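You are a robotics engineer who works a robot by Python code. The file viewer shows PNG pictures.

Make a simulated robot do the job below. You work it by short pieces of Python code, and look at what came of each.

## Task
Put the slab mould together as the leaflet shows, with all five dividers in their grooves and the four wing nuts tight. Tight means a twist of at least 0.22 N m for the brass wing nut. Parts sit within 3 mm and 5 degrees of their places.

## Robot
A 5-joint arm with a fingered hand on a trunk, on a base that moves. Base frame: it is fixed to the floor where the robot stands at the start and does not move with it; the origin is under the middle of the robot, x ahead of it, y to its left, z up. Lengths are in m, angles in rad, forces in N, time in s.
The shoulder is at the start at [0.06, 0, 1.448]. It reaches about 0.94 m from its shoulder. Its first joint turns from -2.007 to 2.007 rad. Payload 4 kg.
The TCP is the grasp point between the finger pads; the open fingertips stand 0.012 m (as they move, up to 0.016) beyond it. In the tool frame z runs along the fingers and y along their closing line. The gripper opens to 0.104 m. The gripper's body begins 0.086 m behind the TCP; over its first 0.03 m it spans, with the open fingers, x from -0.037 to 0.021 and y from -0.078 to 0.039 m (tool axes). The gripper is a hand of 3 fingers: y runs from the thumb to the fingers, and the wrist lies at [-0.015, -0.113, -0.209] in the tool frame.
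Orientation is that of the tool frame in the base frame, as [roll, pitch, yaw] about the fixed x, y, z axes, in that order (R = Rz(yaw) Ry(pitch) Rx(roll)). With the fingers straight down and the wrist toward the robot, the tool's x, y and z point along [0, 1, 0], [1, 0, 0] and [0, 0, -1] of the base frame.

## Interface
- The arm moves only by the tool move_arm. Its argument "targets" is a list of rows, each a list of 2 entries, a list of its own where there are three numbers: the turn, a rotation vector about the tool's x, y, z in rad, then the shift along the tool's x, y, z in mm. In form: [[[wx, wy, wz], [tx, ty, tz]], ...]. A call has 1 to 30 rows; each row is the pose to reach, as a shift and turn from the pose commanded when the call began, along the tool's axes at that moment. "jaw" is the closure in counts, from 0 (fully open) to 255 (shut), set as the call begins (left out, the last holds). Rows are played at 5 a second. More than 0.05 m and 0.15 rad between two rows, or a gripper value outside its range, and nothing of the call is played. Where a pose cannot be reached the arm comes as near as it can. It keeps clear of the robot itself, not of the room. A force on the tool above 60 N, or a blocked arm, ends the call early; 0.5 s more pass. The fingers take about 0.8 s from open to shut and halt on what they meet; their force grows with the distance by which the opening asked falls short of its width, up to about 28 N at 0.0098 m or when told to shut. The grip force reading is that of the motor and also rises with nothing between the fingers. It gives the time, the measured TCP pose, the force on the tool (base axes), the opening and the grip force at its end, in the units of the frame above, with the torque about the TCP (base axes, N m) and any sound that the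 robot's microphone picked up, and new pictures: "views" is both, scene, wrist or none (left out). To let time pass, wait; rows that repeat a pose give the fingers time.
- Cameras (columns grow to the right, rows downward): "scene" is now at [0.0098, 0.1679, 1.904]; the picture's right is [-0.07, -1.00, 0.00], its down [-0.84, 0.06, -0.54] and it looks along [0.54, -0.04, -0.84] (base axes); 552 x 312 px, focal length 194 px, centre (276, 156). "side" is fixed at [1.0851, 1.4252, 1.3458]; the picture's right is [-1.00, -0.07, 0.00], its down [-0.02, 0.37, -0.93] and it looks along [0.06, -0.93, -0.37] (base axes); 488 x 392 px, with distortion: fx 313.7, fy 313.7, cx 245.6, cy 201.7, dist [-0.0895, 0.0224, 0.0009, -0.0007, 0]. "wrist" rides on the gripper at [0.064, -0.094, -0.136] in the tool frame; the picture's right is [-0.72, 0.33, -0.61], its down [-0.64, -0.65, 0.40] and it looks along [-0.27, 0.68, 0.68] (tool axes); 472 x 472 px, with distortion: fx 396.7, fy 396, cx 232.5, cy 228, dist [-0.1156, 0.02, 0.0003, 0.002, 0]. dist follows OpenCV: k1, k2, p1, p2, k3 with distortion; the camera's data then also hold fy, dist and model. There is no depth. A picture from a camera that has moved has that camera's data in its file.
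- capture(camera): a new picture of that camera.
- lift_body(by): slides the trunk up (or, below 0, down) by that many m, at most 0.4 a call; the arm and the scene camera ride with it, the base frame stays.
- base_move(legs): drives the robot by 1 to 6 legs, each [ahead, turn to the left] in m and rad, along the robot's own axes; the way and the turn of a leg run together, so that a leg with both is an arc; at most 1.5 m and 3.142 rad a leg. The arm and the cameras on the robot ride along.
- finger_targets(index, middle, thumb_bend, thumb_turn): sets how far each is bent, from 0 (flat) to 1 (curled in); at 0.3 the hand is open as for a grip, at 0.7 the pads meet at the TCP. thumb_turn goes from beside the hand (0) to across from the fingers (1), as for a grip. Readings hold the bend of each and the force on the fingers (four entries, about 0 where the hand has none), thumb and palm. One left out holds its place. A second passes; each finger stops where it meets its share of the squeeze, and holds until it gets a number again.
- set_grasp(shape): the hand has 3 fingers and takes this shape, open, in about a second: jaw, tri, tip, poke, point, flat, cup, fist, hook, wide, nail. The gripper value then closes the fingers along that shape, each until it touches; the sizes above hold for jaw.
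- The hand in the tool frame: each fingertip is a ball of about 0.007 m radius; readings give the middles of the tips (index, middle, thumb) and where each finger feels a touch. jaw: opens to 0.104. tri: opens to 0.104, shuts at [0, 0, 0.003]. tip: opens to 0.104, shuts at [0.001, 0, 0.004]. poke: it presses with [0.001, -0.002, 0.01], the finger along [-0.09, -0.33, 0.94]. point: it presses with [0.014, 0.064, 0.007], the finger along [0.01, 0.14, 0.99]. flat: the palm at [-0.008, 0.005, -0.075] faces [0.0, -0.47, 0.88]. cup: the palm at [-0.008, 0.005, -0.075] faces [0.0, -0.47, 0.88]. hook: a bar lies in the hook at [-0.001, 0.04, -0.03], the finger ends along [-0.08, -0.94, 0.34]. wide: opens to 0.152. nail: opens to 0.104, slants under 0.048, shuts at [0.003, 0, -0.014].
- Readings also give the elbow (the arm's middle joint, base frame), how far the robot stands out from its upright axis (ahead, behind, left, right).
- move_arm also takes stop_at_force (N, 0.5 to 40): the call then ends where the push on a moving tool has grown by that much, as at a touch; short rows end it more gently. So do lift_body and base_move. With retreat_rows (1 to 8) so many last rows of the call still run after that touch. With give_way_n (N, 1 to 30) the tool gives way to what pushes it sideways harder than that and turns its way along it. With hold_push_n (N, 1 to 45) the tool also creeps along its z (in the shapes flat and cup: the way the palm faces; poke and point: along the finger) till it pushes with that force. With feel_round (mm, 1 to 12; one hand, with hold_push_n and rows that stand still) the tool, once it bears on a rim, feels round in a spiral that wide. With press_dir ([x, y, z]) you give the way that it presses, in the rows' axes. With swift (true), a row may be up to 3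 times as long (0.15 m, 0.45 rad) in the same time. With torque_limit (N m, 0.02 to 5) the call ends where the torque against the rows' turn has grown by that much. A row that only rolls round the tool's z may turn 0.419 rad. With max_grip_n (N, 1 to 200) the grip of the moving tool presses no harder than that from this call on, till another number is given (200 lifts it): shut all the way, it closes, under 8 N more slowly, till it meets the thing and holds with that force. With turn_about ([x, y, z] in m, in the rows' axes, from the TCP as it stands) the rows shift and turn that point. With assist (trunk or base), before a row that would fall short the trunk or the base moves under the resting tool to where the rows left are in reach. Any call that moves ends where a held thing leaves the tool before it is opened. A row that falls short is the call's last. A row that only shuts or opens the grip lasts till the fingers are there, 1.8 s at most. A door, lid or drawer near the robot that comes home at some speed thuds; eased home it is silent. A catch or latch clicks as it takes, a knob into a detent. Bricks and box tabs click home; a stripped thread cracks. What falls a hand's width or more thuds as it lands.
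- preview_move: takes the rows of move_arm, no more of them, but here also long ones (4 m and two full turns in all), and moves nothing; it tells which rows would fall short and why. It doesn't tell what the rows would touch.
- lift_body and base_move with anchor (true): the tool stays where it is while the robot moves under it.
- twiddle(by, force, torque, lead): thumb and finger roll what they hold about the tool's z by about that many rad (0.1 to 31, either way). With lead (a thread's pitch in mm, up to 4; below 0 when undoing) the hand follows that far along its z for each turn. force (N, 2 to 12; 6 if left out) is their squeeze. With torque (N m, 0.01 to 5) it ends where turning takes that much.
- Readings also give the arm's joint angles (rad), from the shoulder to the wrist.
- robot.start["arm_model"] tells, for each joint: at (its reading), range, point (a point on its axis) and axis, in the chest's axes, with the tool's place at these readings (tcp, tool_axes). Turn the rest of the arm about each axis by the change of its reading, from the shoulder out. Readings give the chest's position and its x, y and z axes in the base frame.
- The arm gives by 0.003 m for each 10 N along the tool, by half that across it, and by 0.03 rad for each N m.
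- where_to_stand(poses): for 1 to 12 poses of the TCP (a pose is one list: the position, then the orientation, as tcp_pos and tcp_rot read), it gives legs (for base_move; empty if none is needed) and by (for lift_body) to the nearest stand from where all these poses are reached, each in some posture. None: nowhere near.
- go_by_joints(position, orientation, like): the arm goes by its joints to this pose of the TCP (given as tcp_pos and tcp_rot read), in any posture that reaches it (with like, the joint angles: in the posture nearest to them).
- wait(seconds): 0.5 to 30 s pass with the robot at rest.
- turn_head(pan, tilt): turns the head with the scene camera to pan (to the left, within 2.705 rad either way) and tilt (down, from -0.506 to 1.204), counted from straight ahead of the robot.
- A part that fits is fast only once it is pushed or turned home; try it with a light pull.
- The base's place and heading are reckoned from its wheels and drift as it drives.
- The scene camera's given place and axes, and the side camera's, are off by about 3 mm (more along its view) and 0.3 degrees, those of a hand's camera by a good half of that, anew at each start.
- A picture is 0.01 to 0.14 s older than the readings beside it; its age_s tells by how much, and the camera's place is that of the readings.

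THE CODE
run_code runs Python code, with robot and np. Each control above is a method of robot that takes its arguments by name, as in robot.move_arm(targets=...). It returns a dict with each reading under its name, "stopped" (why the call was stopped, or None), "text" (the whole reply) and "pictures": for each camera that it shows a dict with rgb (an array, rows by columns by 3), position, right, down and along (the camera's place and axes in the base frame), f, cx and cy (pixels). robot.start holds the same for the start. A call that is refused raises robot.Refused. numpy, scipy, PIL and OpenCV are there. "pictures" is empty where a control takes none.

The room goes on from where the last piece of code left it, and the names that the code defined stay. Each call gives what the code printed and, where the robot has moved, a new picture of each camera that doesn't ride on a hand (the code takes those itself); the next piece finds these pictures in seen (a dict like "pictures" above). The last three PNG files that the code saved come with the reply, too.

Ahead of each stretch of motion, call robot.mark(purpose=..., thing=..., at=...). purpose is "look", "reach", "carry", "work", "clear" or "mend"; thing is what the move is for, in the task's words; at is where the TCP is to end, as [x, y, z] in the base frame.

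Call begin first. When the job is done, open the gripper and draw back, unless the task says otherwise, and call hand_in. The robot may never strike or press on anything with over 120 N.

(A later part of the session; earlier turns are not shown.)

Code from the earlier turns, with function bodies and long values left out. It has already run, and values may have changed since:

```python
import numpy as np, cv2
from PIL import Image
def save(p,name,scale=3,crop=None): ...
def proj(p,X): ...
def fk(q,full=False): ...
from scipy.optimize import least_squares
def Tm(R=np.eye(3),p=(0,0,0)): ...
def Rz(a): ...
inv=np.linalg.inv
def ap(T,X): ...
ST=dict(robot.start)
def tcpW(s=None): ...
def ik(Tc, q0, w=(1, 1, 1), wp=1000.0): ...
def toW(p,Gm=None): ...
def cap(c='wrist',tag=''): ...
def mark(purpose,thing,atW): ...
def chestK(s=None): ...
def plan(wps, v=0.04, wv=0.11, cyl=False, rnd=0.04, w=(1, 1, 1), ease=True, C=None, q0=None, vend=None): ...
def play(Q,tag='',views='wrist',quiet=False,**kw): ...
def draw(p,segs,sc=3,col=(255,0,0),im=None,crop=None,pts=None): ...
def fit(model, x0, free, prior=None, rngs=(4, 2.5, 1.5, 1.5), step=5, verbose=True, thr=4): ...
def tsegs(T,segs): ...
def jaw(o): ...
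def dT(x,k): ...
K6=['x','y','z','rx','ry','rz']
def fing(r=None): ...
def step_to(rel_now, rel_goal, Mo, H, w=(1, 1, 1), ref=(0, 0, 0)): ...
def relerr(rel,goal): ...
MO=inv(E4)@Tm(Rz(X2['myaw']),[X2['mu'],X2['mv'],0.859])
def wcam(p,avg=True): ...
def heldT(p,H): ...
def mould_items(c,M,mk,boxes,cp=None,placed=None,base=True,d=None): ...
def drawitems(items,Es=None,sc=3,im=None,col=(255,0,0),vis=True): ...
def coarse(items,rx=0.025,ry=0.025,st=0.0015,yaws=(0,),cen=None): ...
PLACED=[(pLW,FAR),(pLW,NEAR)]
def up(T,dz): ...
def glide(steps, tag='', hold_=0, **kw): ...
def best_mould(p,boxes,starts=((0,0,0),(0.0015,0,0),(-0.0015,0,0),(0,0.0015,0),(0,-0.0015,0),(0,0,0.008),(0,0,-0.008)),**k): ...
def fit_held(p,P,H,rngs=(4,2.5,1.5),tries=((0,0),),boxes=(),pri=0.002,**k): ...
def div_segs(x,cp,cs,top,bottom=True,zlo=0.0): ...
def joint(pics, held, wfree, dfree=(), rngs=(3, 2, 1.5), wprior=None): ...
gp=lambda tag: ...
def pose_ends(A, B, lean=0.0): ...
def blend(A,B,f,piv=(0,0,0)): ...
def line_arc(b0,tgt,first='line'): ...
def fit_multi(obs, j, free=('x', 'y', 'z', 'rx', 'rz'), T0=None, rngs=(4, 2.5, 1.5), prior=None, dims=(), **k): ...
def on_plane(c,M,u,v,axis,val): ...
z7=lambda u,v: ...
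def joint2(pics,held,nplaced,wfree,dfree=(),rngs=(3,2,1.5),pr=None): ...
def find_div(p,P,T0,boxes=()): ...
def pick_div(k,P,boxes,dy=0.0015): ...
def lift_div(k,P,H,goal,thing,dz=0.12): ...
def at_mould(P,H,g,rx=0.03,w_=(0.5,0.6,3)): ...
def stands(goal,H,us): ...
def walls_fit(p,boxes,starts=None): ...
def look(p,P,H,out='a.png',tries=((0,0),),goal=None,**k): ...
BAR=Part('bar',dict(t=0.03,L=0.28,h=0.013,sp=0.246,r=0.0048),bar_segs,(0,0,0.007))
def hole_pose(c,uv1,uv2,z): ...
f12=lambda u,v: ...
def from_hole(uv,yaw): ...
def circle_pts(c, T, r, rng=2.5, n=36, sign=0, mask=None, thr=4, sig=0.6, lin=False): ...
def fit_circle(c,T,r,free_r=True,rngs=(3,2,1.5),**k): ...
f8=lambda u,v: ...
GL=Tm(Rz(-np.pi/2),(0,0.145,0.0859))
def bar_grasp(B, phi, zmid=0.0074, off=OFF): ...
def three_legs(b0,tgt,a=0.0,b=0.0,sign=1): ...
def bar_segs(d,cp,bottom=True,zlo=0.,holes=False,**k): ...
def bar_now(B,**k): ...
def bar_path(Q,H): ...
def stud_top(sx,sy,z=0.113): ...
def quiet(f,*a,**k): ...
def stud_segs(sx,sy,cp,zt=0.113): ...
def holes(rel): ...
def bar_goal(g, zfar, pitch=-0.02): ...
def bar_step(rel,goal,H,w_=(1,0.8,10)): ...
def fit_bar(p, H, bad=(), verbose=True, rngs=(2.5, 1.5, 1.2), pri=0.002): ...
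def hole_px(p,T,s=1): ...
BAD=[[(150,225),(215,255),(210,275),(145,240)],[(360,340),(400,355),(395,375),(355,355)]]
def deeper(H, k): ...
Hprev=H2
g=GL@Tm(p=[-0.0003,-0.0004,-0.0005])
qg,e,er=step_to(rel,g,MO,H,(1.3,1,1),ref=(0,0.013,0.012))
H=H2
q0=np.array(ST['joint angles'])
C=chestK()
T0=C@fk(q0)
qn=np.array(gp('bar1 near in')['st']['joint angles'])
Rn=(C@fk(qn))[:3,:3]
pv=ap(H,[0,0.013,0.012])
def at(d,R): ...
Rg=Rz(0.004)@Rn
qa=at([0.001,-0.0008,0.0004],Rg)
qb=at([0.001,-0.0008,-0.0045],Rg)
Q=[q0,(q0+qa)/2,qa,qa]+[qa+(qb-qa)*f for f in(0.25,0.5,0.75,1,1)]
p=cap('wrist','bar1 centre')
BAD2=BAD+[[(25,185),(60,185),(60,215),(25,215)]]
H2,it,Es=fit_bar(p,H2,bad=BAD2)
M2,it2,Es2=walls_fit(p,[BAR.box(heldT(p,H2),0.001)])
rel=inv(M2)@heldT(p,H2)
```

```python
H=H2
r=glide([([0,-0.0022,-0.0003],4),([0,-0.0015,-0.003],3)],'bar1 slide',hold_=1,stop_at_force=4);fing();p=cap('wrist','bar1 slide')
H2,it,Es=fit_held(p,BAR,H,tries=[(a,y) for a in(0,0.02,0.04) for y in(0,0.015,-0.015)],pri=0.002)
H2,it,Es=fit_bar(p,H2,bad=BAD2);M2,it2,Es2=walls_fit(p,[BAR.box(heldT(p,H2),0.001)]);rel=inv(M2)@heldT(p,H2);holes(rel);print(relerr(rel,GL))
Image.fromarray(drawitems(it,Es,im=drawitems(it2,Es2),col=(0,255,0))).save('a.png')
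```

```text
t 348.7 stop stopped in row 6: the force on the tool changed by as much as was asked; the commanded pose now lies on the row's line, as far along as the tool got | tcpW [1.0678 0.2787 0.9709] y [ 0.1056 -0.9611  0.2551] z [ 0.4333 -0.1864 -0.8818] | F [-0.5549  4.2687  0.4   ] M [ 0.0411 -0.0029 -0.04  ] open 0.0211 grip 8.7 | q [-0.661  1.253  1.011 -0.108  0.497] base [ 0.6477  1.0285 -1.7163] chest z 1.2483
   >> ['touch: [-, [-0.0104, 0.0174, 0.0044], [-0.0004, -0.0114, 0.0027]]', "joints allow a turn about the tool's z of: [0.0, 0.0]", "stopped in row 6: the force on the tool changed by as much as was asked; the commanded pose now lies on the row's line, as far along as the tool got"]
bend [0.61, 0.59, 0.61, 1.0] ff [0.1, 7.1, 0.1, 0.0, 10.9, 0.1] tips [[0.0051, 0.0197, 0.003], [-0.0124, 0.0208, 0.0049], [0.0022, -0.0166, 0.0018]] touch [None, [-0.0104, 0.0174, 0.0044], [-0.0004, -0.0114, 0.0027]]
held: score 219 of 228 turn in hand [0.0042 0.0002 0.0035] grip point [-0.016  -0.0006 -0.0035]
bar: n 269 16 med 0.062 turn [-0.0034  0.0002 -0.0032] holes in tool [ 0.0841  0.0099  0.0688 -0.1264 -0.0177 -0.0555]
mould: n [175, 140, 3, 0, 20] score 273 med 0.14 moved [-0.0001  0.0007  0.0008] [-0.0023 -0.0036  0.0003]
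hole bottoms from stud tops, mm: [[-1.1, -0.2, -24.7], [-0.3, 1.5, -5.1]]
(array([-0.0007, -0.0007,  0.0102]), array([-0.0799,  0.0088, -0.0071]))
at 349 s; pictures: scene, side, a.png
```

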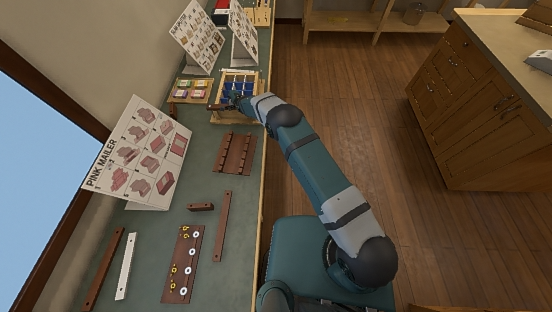

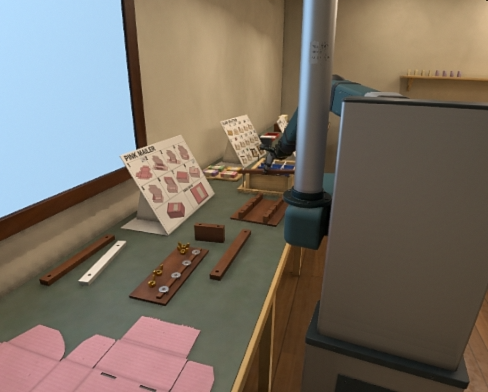

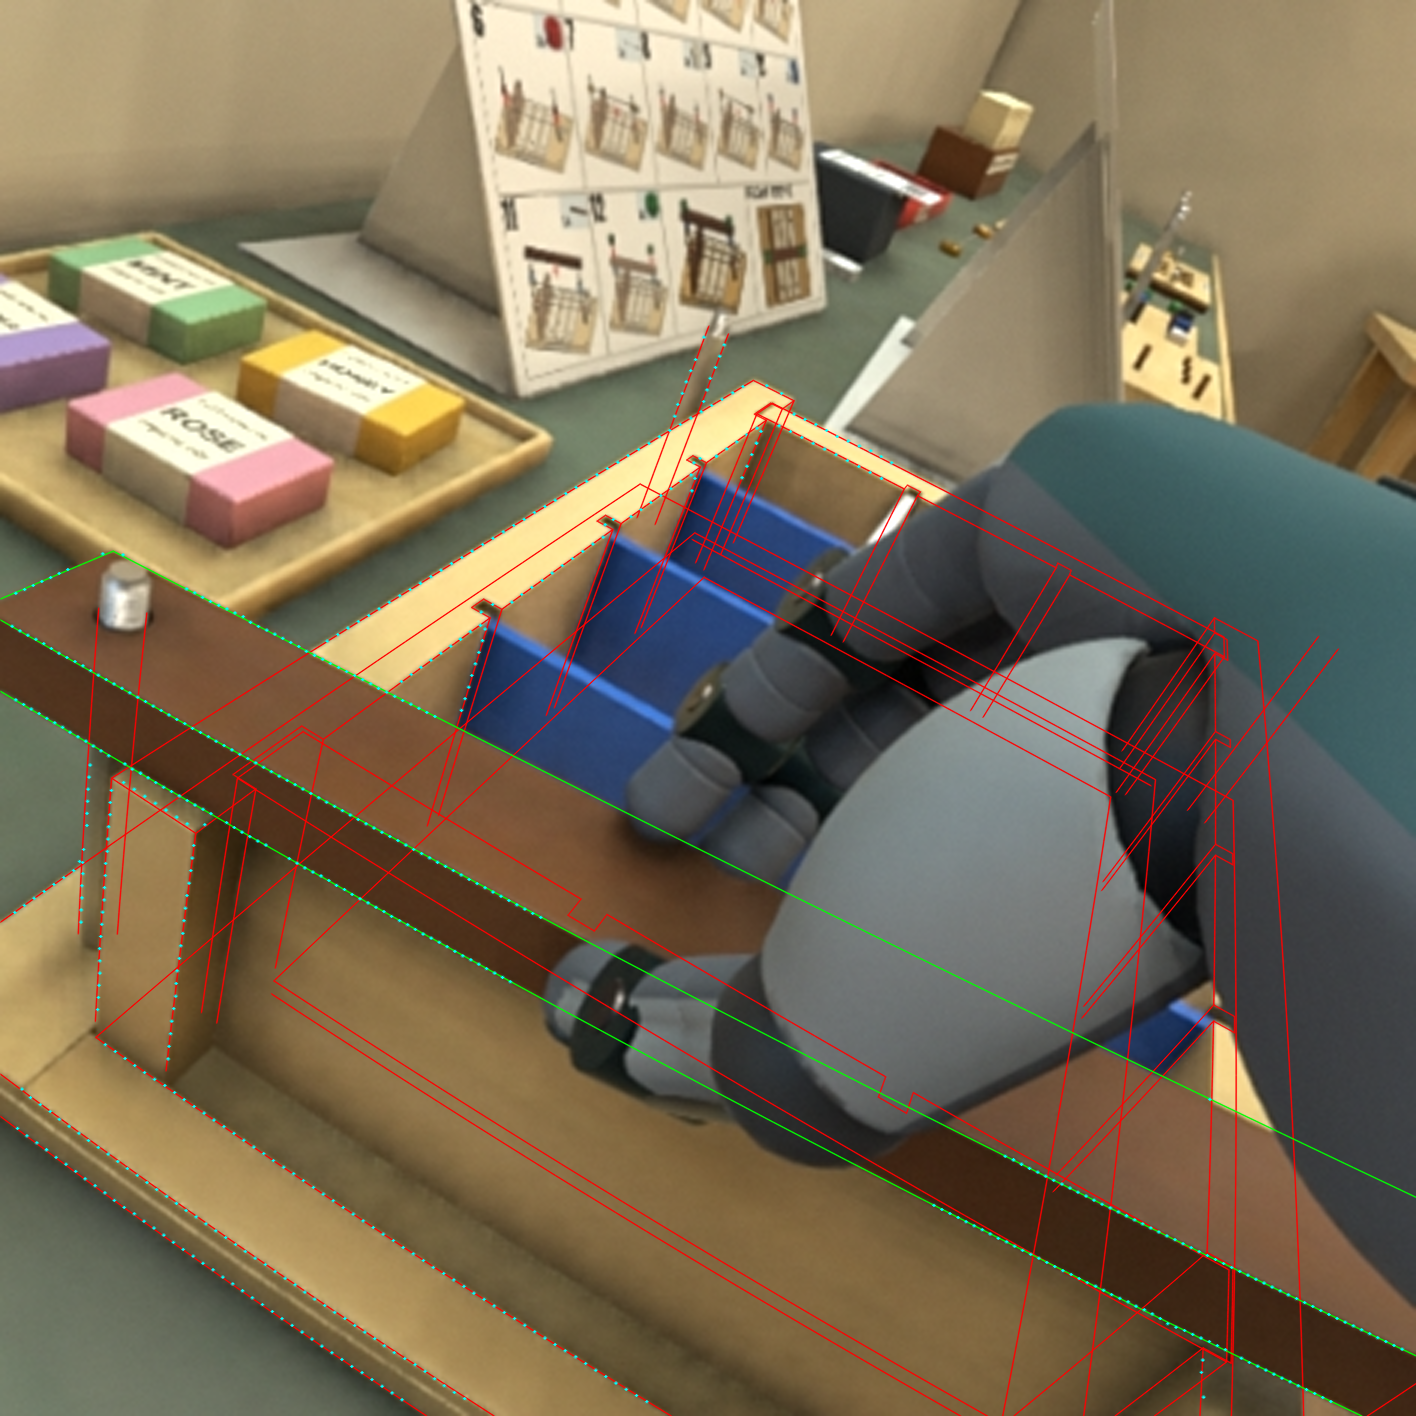

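```python
H=H2
r=glide([([0,0.0032,-0.0005],5),([0,0.0027,-0.002],2)],'bar1 slide2',hold_=1);fing();p=cap('wrist','bar1 slide2')
H2,it,Es=fit_held(p,BAR,H,tries=[(a,y) for a in(0,0.02,0.04) for y in(0,0.015,-0.015)],pri=0.002)
H2,it,Es=fit_bar(p,H2,bad=BAD2);M2,it2,Es2=walls_fit(p,[BAR.box(heldT(p,H2),0.001)]);rel=inv(M2)@heldT(p,H2);holes(rel);print(relerr(rel,GL))
Image.fromarray(drawitems(it,Es,im=drawitems(it2,Es2),col=(0,255,0))).save('a.png')
```

```text
t 350.3 stop None | tcpW [1.0671 0.2783 0.9708] y [ 0.1049 -0.9611  0.2554] z [ 0.4379 -0.1859 -0.8796] | F [-0.5622  0.3064  3.9   ] M [ 0.0446 -0.0225  0.02  ] open 0.0206 grip 8.9 | q [-0.661  1.251  1.018 -0.117  0.497] base [ 0.6477  1.0285 -1.7163] chest z 1.2483
   >> ['touch: [[0.0039, 0.019, 0.0106], [-0.0107, 0.0176, 0.004], [0.0002, -0.0096, 0.0031]]', "joints allow a turn about the tool's z of: [0.0, 0.0]"]
bend [0.61, 0.58, 0.61, 1.0] ff [0.8, 8.4, 0.0, 0.0, 9.2, 0.0] tips [[0.0051, 0.0197, 0.003], [-0.0119, 0.0212, 0.005], [0.0011, -0.015, 0.0017]] touch [[0.0039, 0.019, 0.0106], [-0.0107, 0.0176, 0.004], [0.0002, -0.0096, 0.0031]]
held: score 215 of 223 turn in hand [0.002  0.0048 0.0024] grip point [-0.0156 -0.0001 -0.0038]
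bar: n 266 18 med 0.065 turn [-0.0015  0.0005 -0.0015] holes in tool [ 0.0843  0.0104  0.0685 -0.1263 -0.0171 -0.0557]
mould: n [178, 132, 3, 0, 20] score 281 med 0.12 moved [ 0.0003 -0.0001  0.0014] [-0.0019 -0.0061 -0.0009]
hole bottoms from stud tops, mm: [[-1.3, 0.1, -24.6], [-0.6, 1.4, -5.3]]
(array([-0.0007, -0.0009,  0.0102]), array([-0.0784,  0.0125, -0.006 ]))
at 350 s; pictures: scene, side, a.png
```

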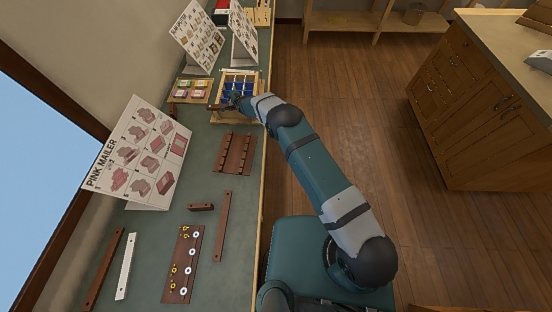

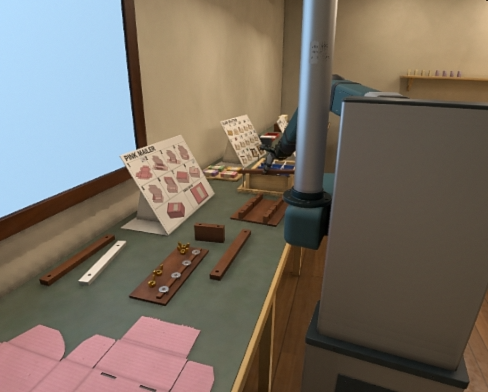

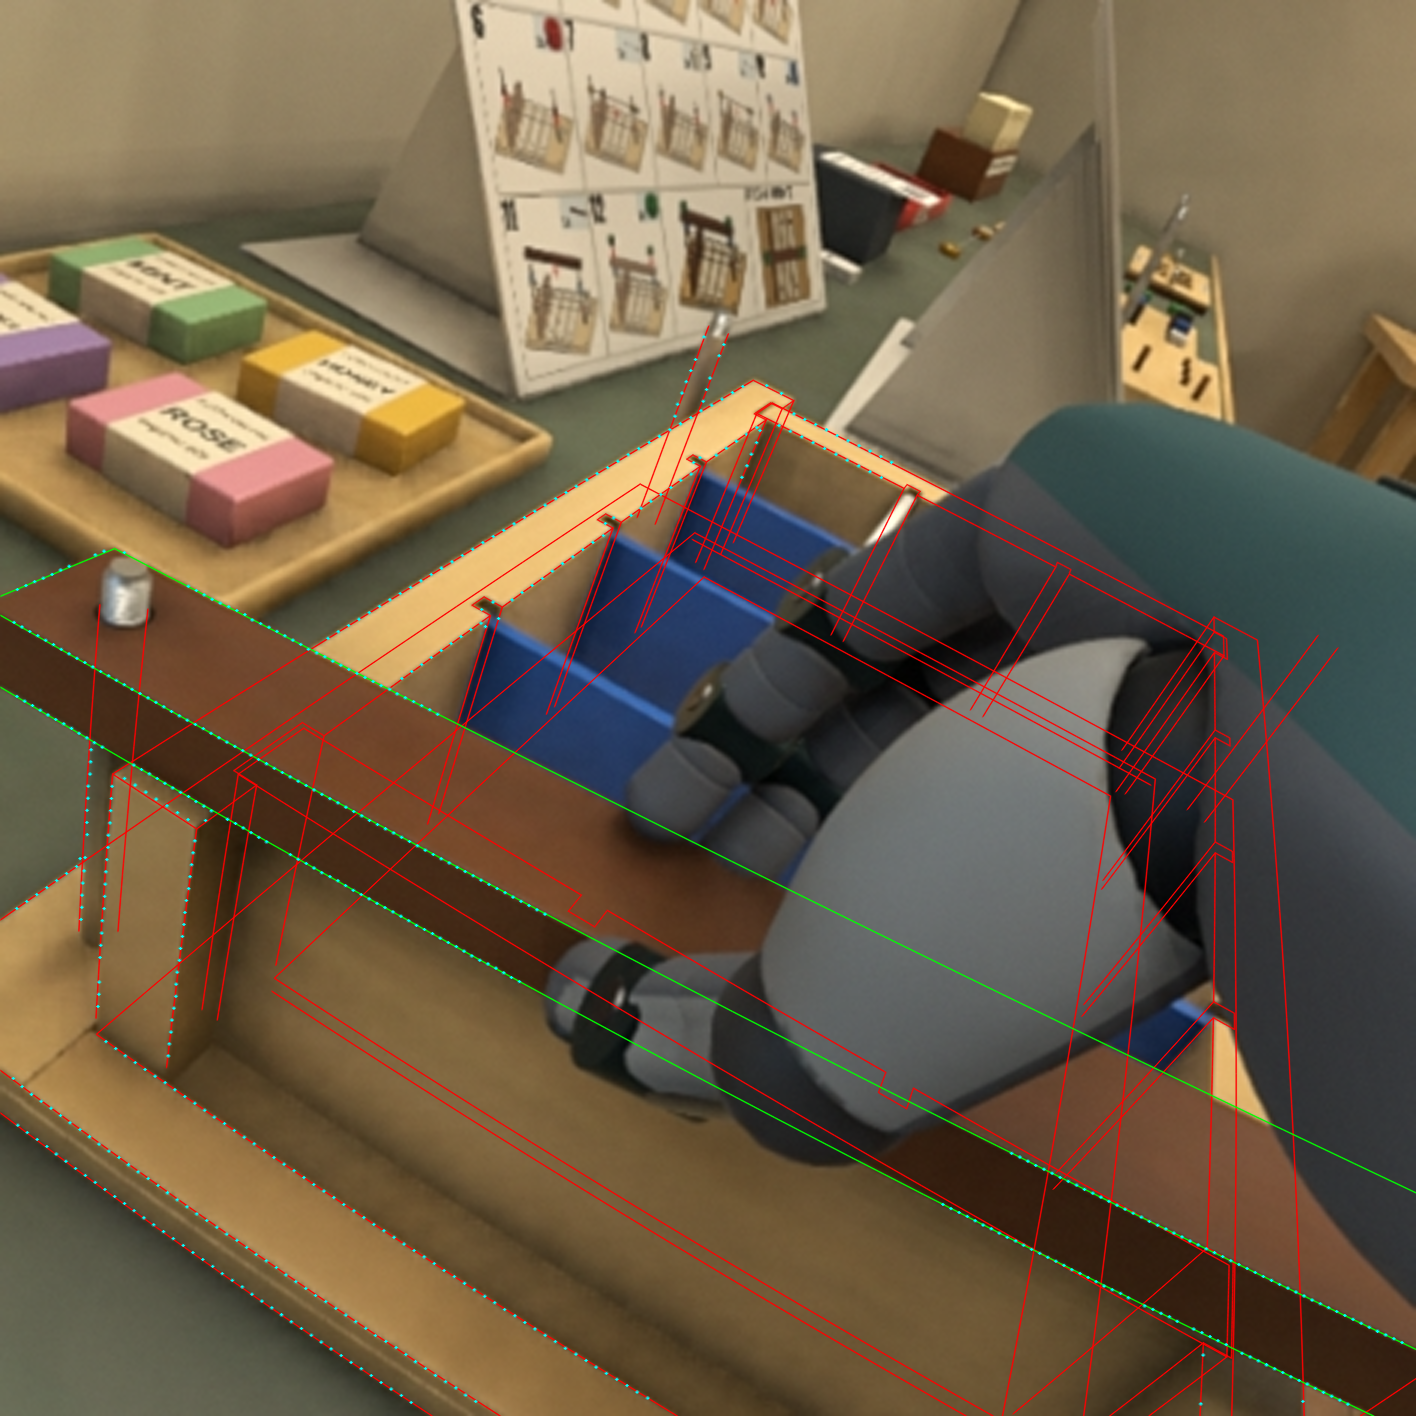

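```python
tiles=[]
for t in('bar1 near in','bar1 seat','bar1 slide','bar1 slide2'):
    q_=gp(t);tiles.append(cv2.resize(q_['rgb'][180:222,25:60],None,fx=10,fy=10,interpolation=cv2.INTER_CUBIC))
Image.fromarray(np.hstack(tiles)).save('a.png')
ps=cap('side','x');save(ps,'b.png',16,crop=(232,145,305,200));ps=cap('scene','x');save(ps,'c.png',14,crop=(195,65,285,130))
```

```text
at 350 s; pictures: a.png, b.png, c.png
```

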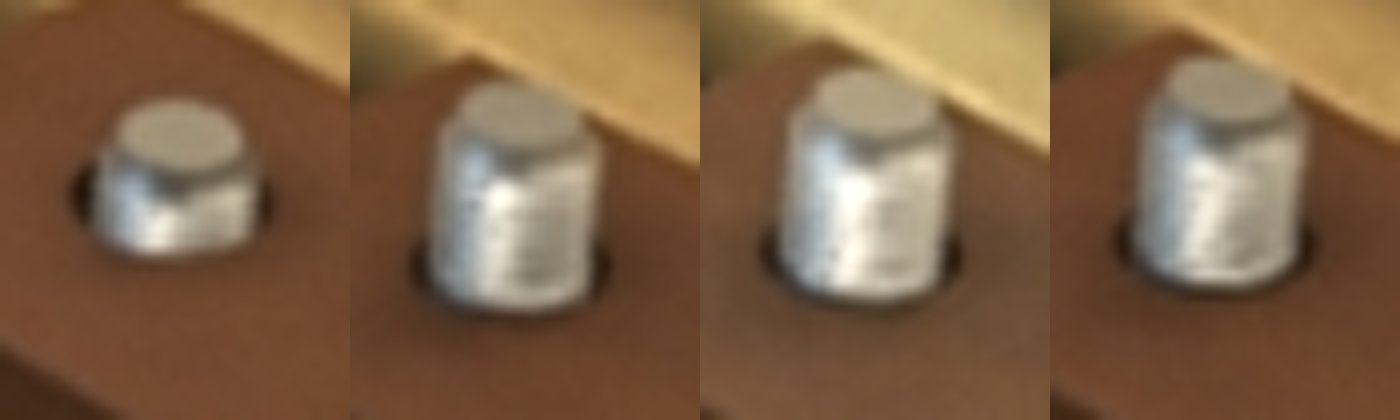

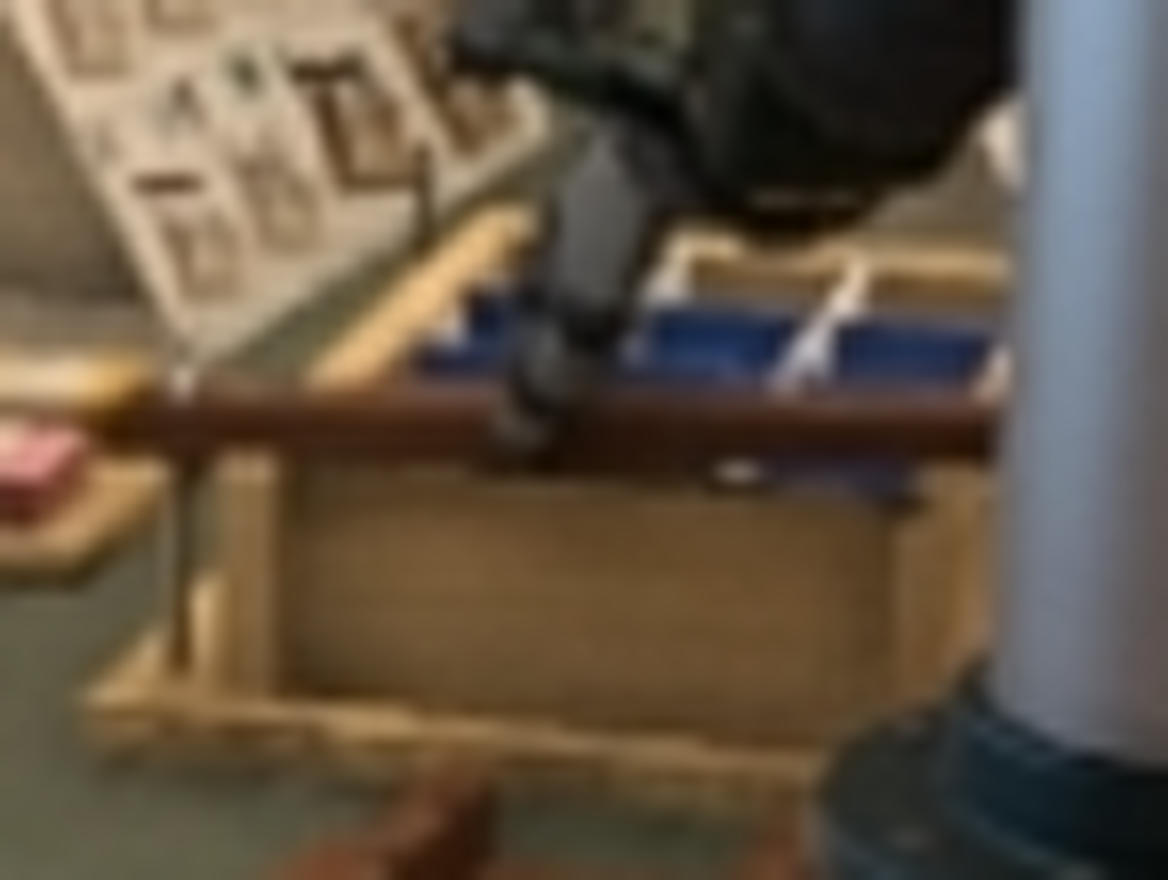

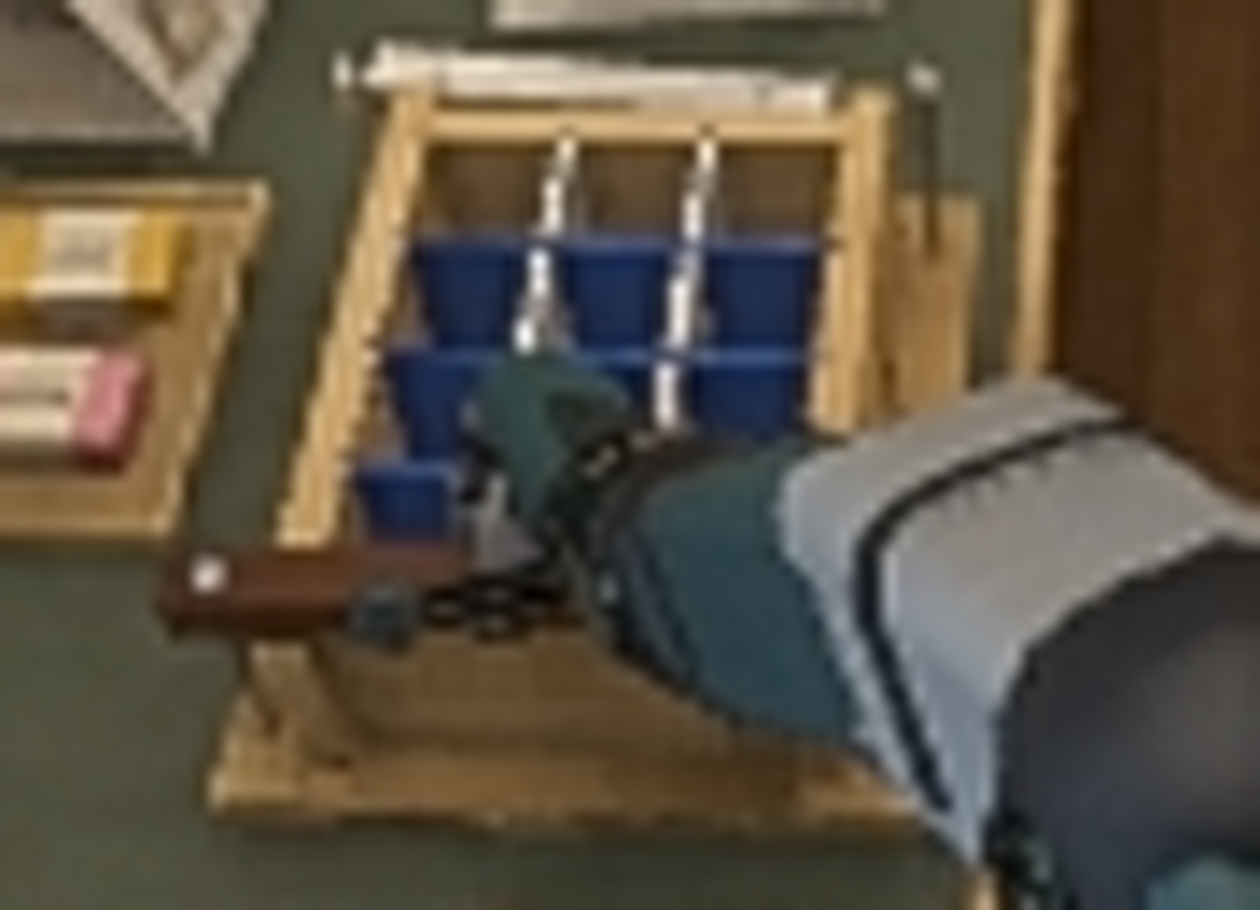

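```python
ps=cap('side','x');sd=toW(ps);sd['rgb']=np.mean([robot.capture(camera='side')['pictures']['side']['rgb'].astype(float) for _ in range(6)],0).round().astype(np.uint8)
Ms0=Tm(p=[-0.03,0.02,0])@MO
msk=np.zeros((392,488),np.uint8);msk[:,294:]=1;msk[:168]=1;cv2.rectangle(msk,(261,160),(270,175),1,-1);msk=msk>0
barbox=lambda M_:[BAR.box(M_@rel,0.002)]
D,b=coarse(mould_items(sd,Ms0,msk,barbox(Ms0),placed=PLACED[:4]),0.03,0.03,0.002,yaws=(0,0.02));print(b)
Ms=D@Ms0
def mod(x):
    M_=Ms@dT(x,'');return mould_items(sd,M_,msk,barbox(M_),cp=ap(inv(Ms),sd['position']),placed=PLACED[:4])
x,Es=fit(mod,{a:0. for a in K6},['x','y','z','rz','ry'],{'y':(0,0.01),'rz':(0,0.02),'ry':(0,0.005)},rngs=(1.5,1.2,1.0),step=2,thr=3);Ms=Ms@dT(x,'')
im=drawitems(mod({}),Es,sc=16)
def mod2(x):
    T=Ms@rel@Tm(p=[0,0.123,0])@dT(x,'')@Tm(p=[0,-0.123,0]);return [(sd,tsegs(T,BAR.segs(ap(inv(T),sd['position']))),msk)]
x,Es=fit(mod2,{a:0. for a in K6},['z','rx'],rngs=(1.2,1.0),step=1.5,thr=3)
im=drawitems(mod2(x),Es,sc=16,im=im,col=(0,255,0));Image.fromarray(im[150*16:200*16,232*16:305*16]).save('a.png')
```

```text
(np.float64(1509.3917191862306), np.float64(0.02400000000000005), np.float64(0.030000000000000054), 0)
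n [66, 4, 7, 2, 1] median |res| 0.26 px x=-0.0046(0.0019) y=0.0052(0.0059) z=0.0033(0.0022) rz=-0.0092(0.0077) ry=-0.0024(0.0039)
n [69] median |res| 0.20 px z=0.0026(0.0006) rx=-0.0054(0.0039)
at 350 s; pictures: a.png
```

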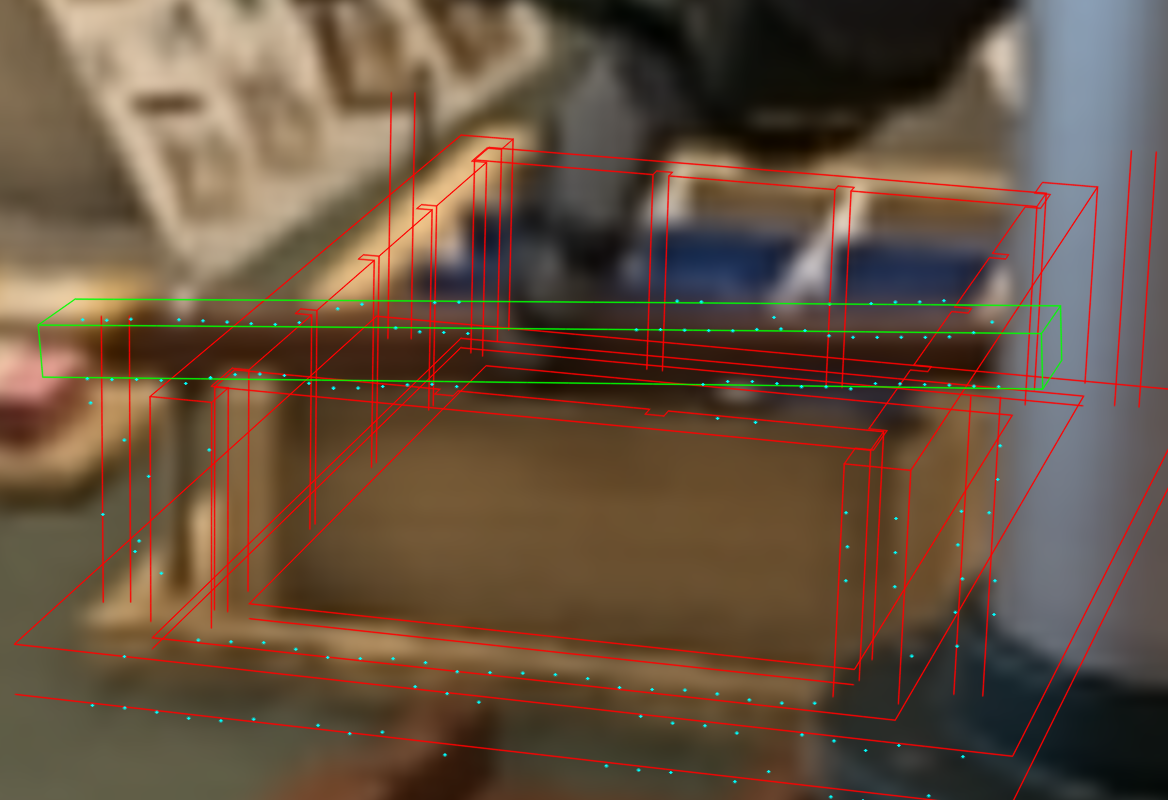

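```python
f16=lambda u,v:(232+(u+.5)/16-.5,150+(v+.5)/16-.5)
X3=np.array([[0.123,0.145,0.109],[0.123,-0.145,0.109],[0.1414,0.18,0.015],[0.123,0.145,0.015],[-0.0295,-0.129,0.085],[0.0295,-0.129,0.085]]);U2=np.array([f16(183,300),f16(425,72),f16(80,612),f16(182,590),f16(858,187),f16(681,172)])
o=least_squares(lambda x:np.r_[(proj(sd,ap(MO@Tm(Rz(x[3]),x[:3]),X3))-U2).ravel(),x[2]*300],np.zeros(4));print(o.x,o.fun.round(2));Ms=MO@Tm(Rz(o.x[3]),o.x[:3])
msk[192:,282:]=True
x,Es=fit(mod,{a:0. for a in K6},['x','y','z','rz','ry'],{'y':(0,0.01),'rz':(0,0.01),'ry':(0,0.005)},rngs=(1.0,1.0),step=2,thr=3);Ms=Ms@dT(x,'')
im=drawitems(mod({}),Es,sc=16)
x,Es=fit(mod2,{a:0. for a in K6},['z','rx'],rngs=(1.2,1.0),step=1.5,thr=3)
im=drawitems(mod2(x),Es,sc=16,im=im,col=(0,255,0));Image.fromarray(im[150*16:200*16,232*16:305*16]).save('a.png')
```

```text
[-0.015   0.0183 -0.0013  0.0251] [-0.28 -0.95 -0.09 -0.28  0.21  1.01 -0.15  0.38  0.14 -0.49  0.2  -0.33 -0.4 ]
n [55, 7, 10, 10, 0] median |res| 0.29 px x=0.0012(0.0022) y=-0.0034(0.0057) z=-0.0006(0.0020) rz=-0.0023(0.0087) ry=-0.0020(0.0040)
n [66] median |res| 0.19 px z=-0.0015(0.0007) rx=0.0022(0.0046)
at 350 s; pictures: a.png
```

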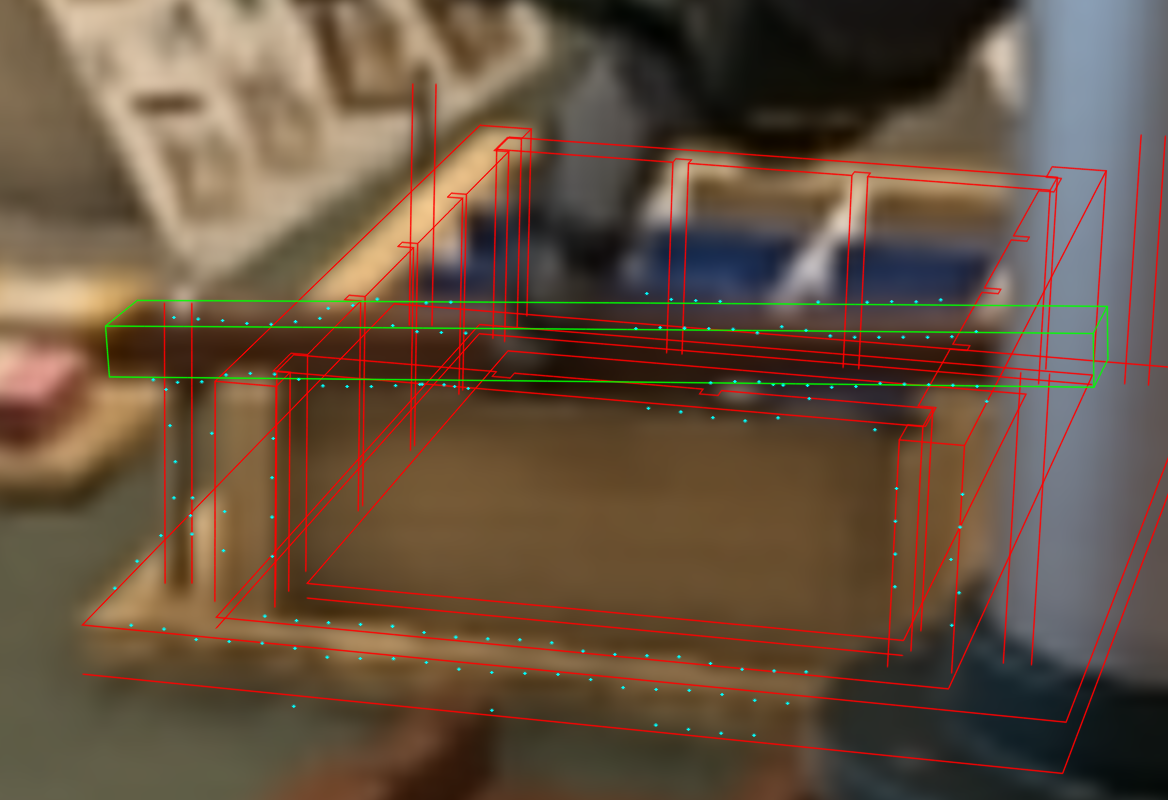

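```python
def bar_look(p,H,bad=BAD2,out='a.png',g=GL):
    H2,it,Es=quiet(fit_held,p,BAR,H,tries=[(a,y) for a in(0,0.02,0.04) for y in(0,0.015,-0.015)],pri=0.002)
    H2,it,Es=fit_bar(p,H2,bad=bad);M2,it2,Es2=walls_fit(p,[BAR.box(heldT(p,H2),0.001)]);rel=inv(M2)@heldT(p,H2);holes(rel);print(relerr(rel,g))
    if out: Image.fromarray(drawitems(it,Es,im=drawitems(it2,Es2),col=(0,255,0))).save(out)
    return H2,rel,M2
H=H2
r=glide([([0,0.0005,0.0012],1),([0,0.0035,0.001],5)],'bar1 slide3',hold_=2);fing();p=cap('wrist','bar1 slide3')
H2,rel,M2=bar_look(p,H,out=None)
```

```text
t 352.0 stop None | tcpW [1.066  0.2794 0.9688] y [ 0.1049 -0.9611  0.2554] z [ 0.4379 -0.1859 -0.8796] | F [ 0.2163 -1.7898  0.4   ] M [0.0295 0.0052 0.01  ] open 0.0207 grip 8.7 | q [-0.663  1.246  1.035 -0.129  0.499] base [ 0.6477  1.0285 -1.7163] chest z 1.2483
   >> ['mean force: [-0.63, -1.96, -0.05]', 'touch: [[0.0038, 0.0206, 0.0113], [-0.0106, 0.0191, 0.0037], [-0.0002, -0.0102, 0.0033]]', "joints allow a turn about the tool's z of: [0.0, 0.0]"]
bend [0.6, 0.58, 0.61, 1.0] ff [1.2, 8.9, 0.0, 0.0, 7.6, 0.0] tips [[0.0051, 0.0197, 0.003], [-0.013, 0.022, 0.0053], [0.0011, -0.015, 0.0017]] touch [[0.0038, 0.0206, 0.0113], [-0.0106, 0.0191, 0.0037], [-0.0002, -0.0102, 0.0033]]
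bar: n 265 17 med 0.067 turn [-0.0041 -0.002  -0.0038] holes in tool [ 0.086   0.0123  0.0662 -0.1275 -0.0184 -0.0521]
mould: n [185, 129, 3, 0, 20] score 251 med 0.15 moved [-0.0006 -0.0007  0.0012] [-0.0009 -0.0048 -0.0002]
hole bottoms from stud tops, mm: [[-0.8, 1.4, -23.4], [-0.5, 4.1, -11.6]]
(array([-0.0028, -0.0006,  0.0076]), array([-0.0483,  0.002 , -0.0111]))
at 352 s; pictures: scene, side
```

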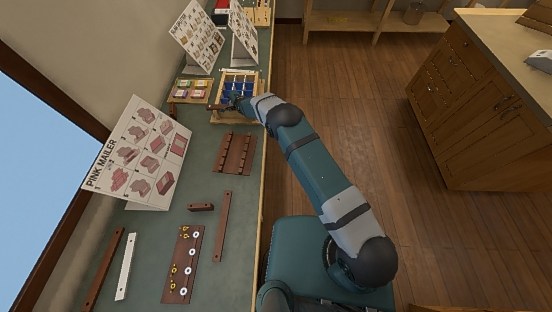

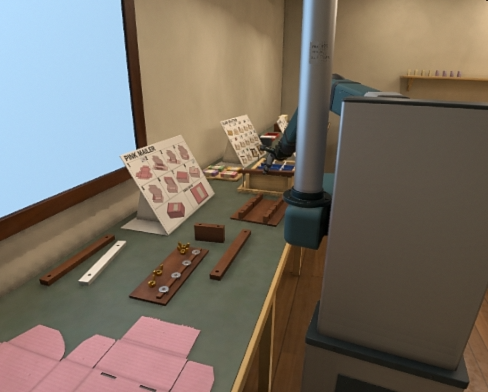

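```python
H=H2;mark('carry','brown bar',tcpW()[:3,3]+[0,0,-0.007])
r=glide([([0.0003,-0.0015,-0.002],2),([0.0003,-0.0015,-0.0085],4)],'bar1 home',hold_=1,stop_at_force=4);fing();p=cap('wrist','bar1 home')
H2,rel,M2=bar_look(p,H)
```

```text
t 353.8 stop stopped in row 7: the force on the tool changed by as much as was asked; the commanded pose now lies on the row's line, as far along as the tool got | tcpW [1.0678 0.2794 0.9654] y [ 0.1024 -0.9609  0.2573] z [ 0.4369 -0.1889 -0.8795] | F [-0.2144  0.0635  0.8   ] M [-0.0011 -0.051  -0.05  ] open 0.0207 grip 11.2 | q [-0.663  1.26   1.019 -0.127  0.499] base [ 0.6477  1.0285 -1.7163] chest z 1.2482
   >> ['touch: [[0.0066, 0.0201, 0.0118], [-0.0099, 0.0181, 0.0045], [0.0009, -0.0114, 0.0025]]', "joints allow a turn about the tool's z of: [0.0, 0.0]", "stopped in row 7: the force on the tool changed by as much as was asked; the commanded pose now lies on the row's line, as far along as the tool got"]
bend [0.6, 0.58, 0.61, 1.0] ff [5.5, 6.3, 0.1, 0.1, 10.1, 0.0] tips [[0.0071, 0.0201, 0.0047], [-0.0108, 0.0222, 0.0051], [0.0021, -0.0161, 0.0024]] touch [[0.0066, 0.0201, 0.0118], [-0.0099, 0.0181, 0.0045], [0.0009, -0.0114, 0.0025]]
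bar: n 267 18 med 0.068 turn [-0.005  -0.0017 -0.0047] holes in tool [ 0.0884  0.0119  0.0631 -0.1292 -0.0195 -0.0471]
mould: n [191, 129, 0, 0, 21] score 271 med 0.14 moved [0.0002 0.0001 0.0016] [-0.0024 -0.0043 -0.0005]
hole bottoms from stud tops, mm: [[0.0, 1.6, -23.5], [0.1, 3.0, -20.8]]
(array([-0.0023,  0.    ,  0.003 ]), array([-0.0113,  0.0091, -0.0059]))
at 354 s; pictures: scene, side, a.png
```

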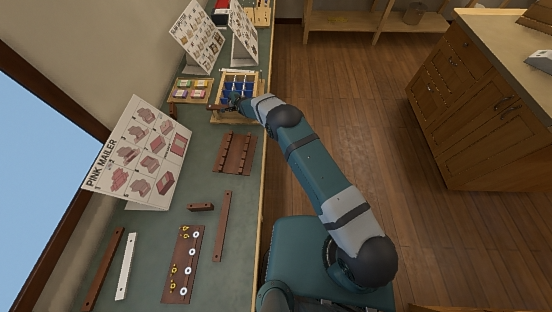

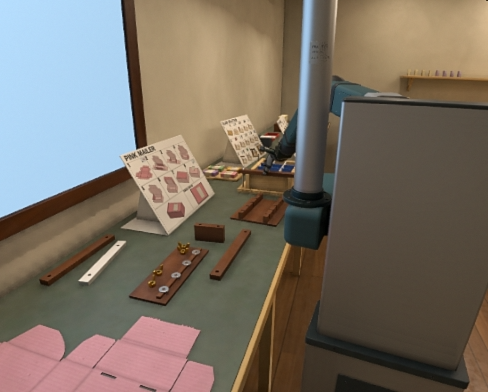

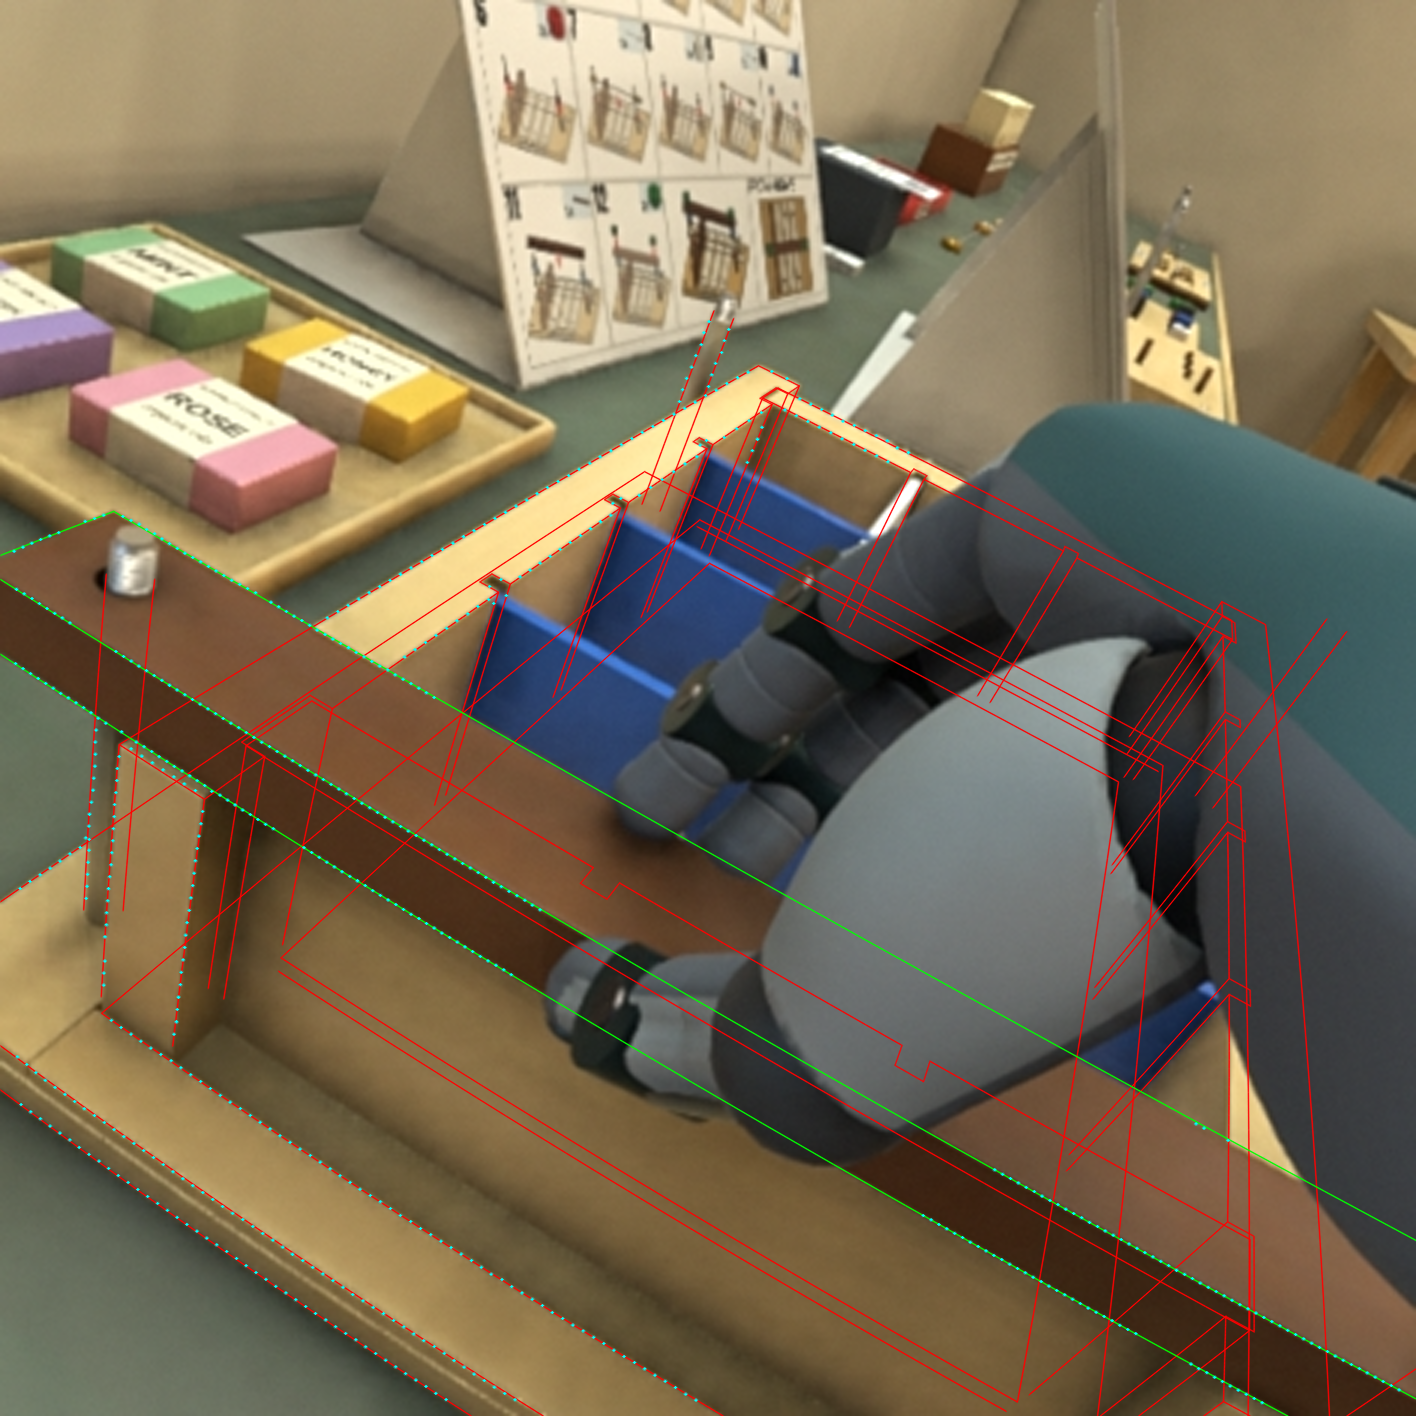

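```python
PLACED.append((BAR,GL.copy()));P_home=gp('bar1 home');M_home=M2.copy()
T=tcpW();mark('clear','brown bar',T[:3,3]+[0,0,0.08])
Q=plan([up(T,0.08)],v=0.035)
r=play([Q[0]]*3+Q,'bar1 clear',jaw=jaw(0.050));fing()
p=gp('bar1 clear');c=wcam(p)
M1,it2,Es2=best_mould(p,[P.box(MO@T_,0.0015) for P,T_ in PLACED[4:]],placed=PLACED[:4])
Image.fromarray(draw(c,tsegs(M1@GL,BAR.segs(ap(inv(M1@GL),c['position']),holes=True)),3)).save('a.png')
```

```text
t 356.7 stop None | tcpW [1.0661 0.2786 1.0429] y [ 0.1047 -0.9612  0.2551] z [ 0.4331 -0.1868 -0.8818] | F [ 0.1684 -0.3764  1.6   ] M [ 0.0052 -0.0295 -0.01  ] open 0.0498 grip 0.1 | q [-0.661  1.094  1.101 -0.042  0.497] base [ 0.6477  1.0286 -1.7163] chest z 1.2483
   >> ["joints allow a turn about the tool's z of: [0.0, 0.0]"]
bend [0.5, 0.5, 0.52, 1.0] ff [0.0, 0.0, 0.0, 0.0, 0.0, 0.1] tips [[0.0064, 0.0316, 0.0043], [-0.0113, 0.0317, 0.0037], [-0.0006, -0.033, 0.0032]] touch None
mould: n [91, 128, 49, 0, 5] score 221 med 0.14 moved [ 0.0001 -0.0003  0.0009] [ 0.0008 -0.0008  0.0007]
at 357 s; pictures: scene, side, a.png
```

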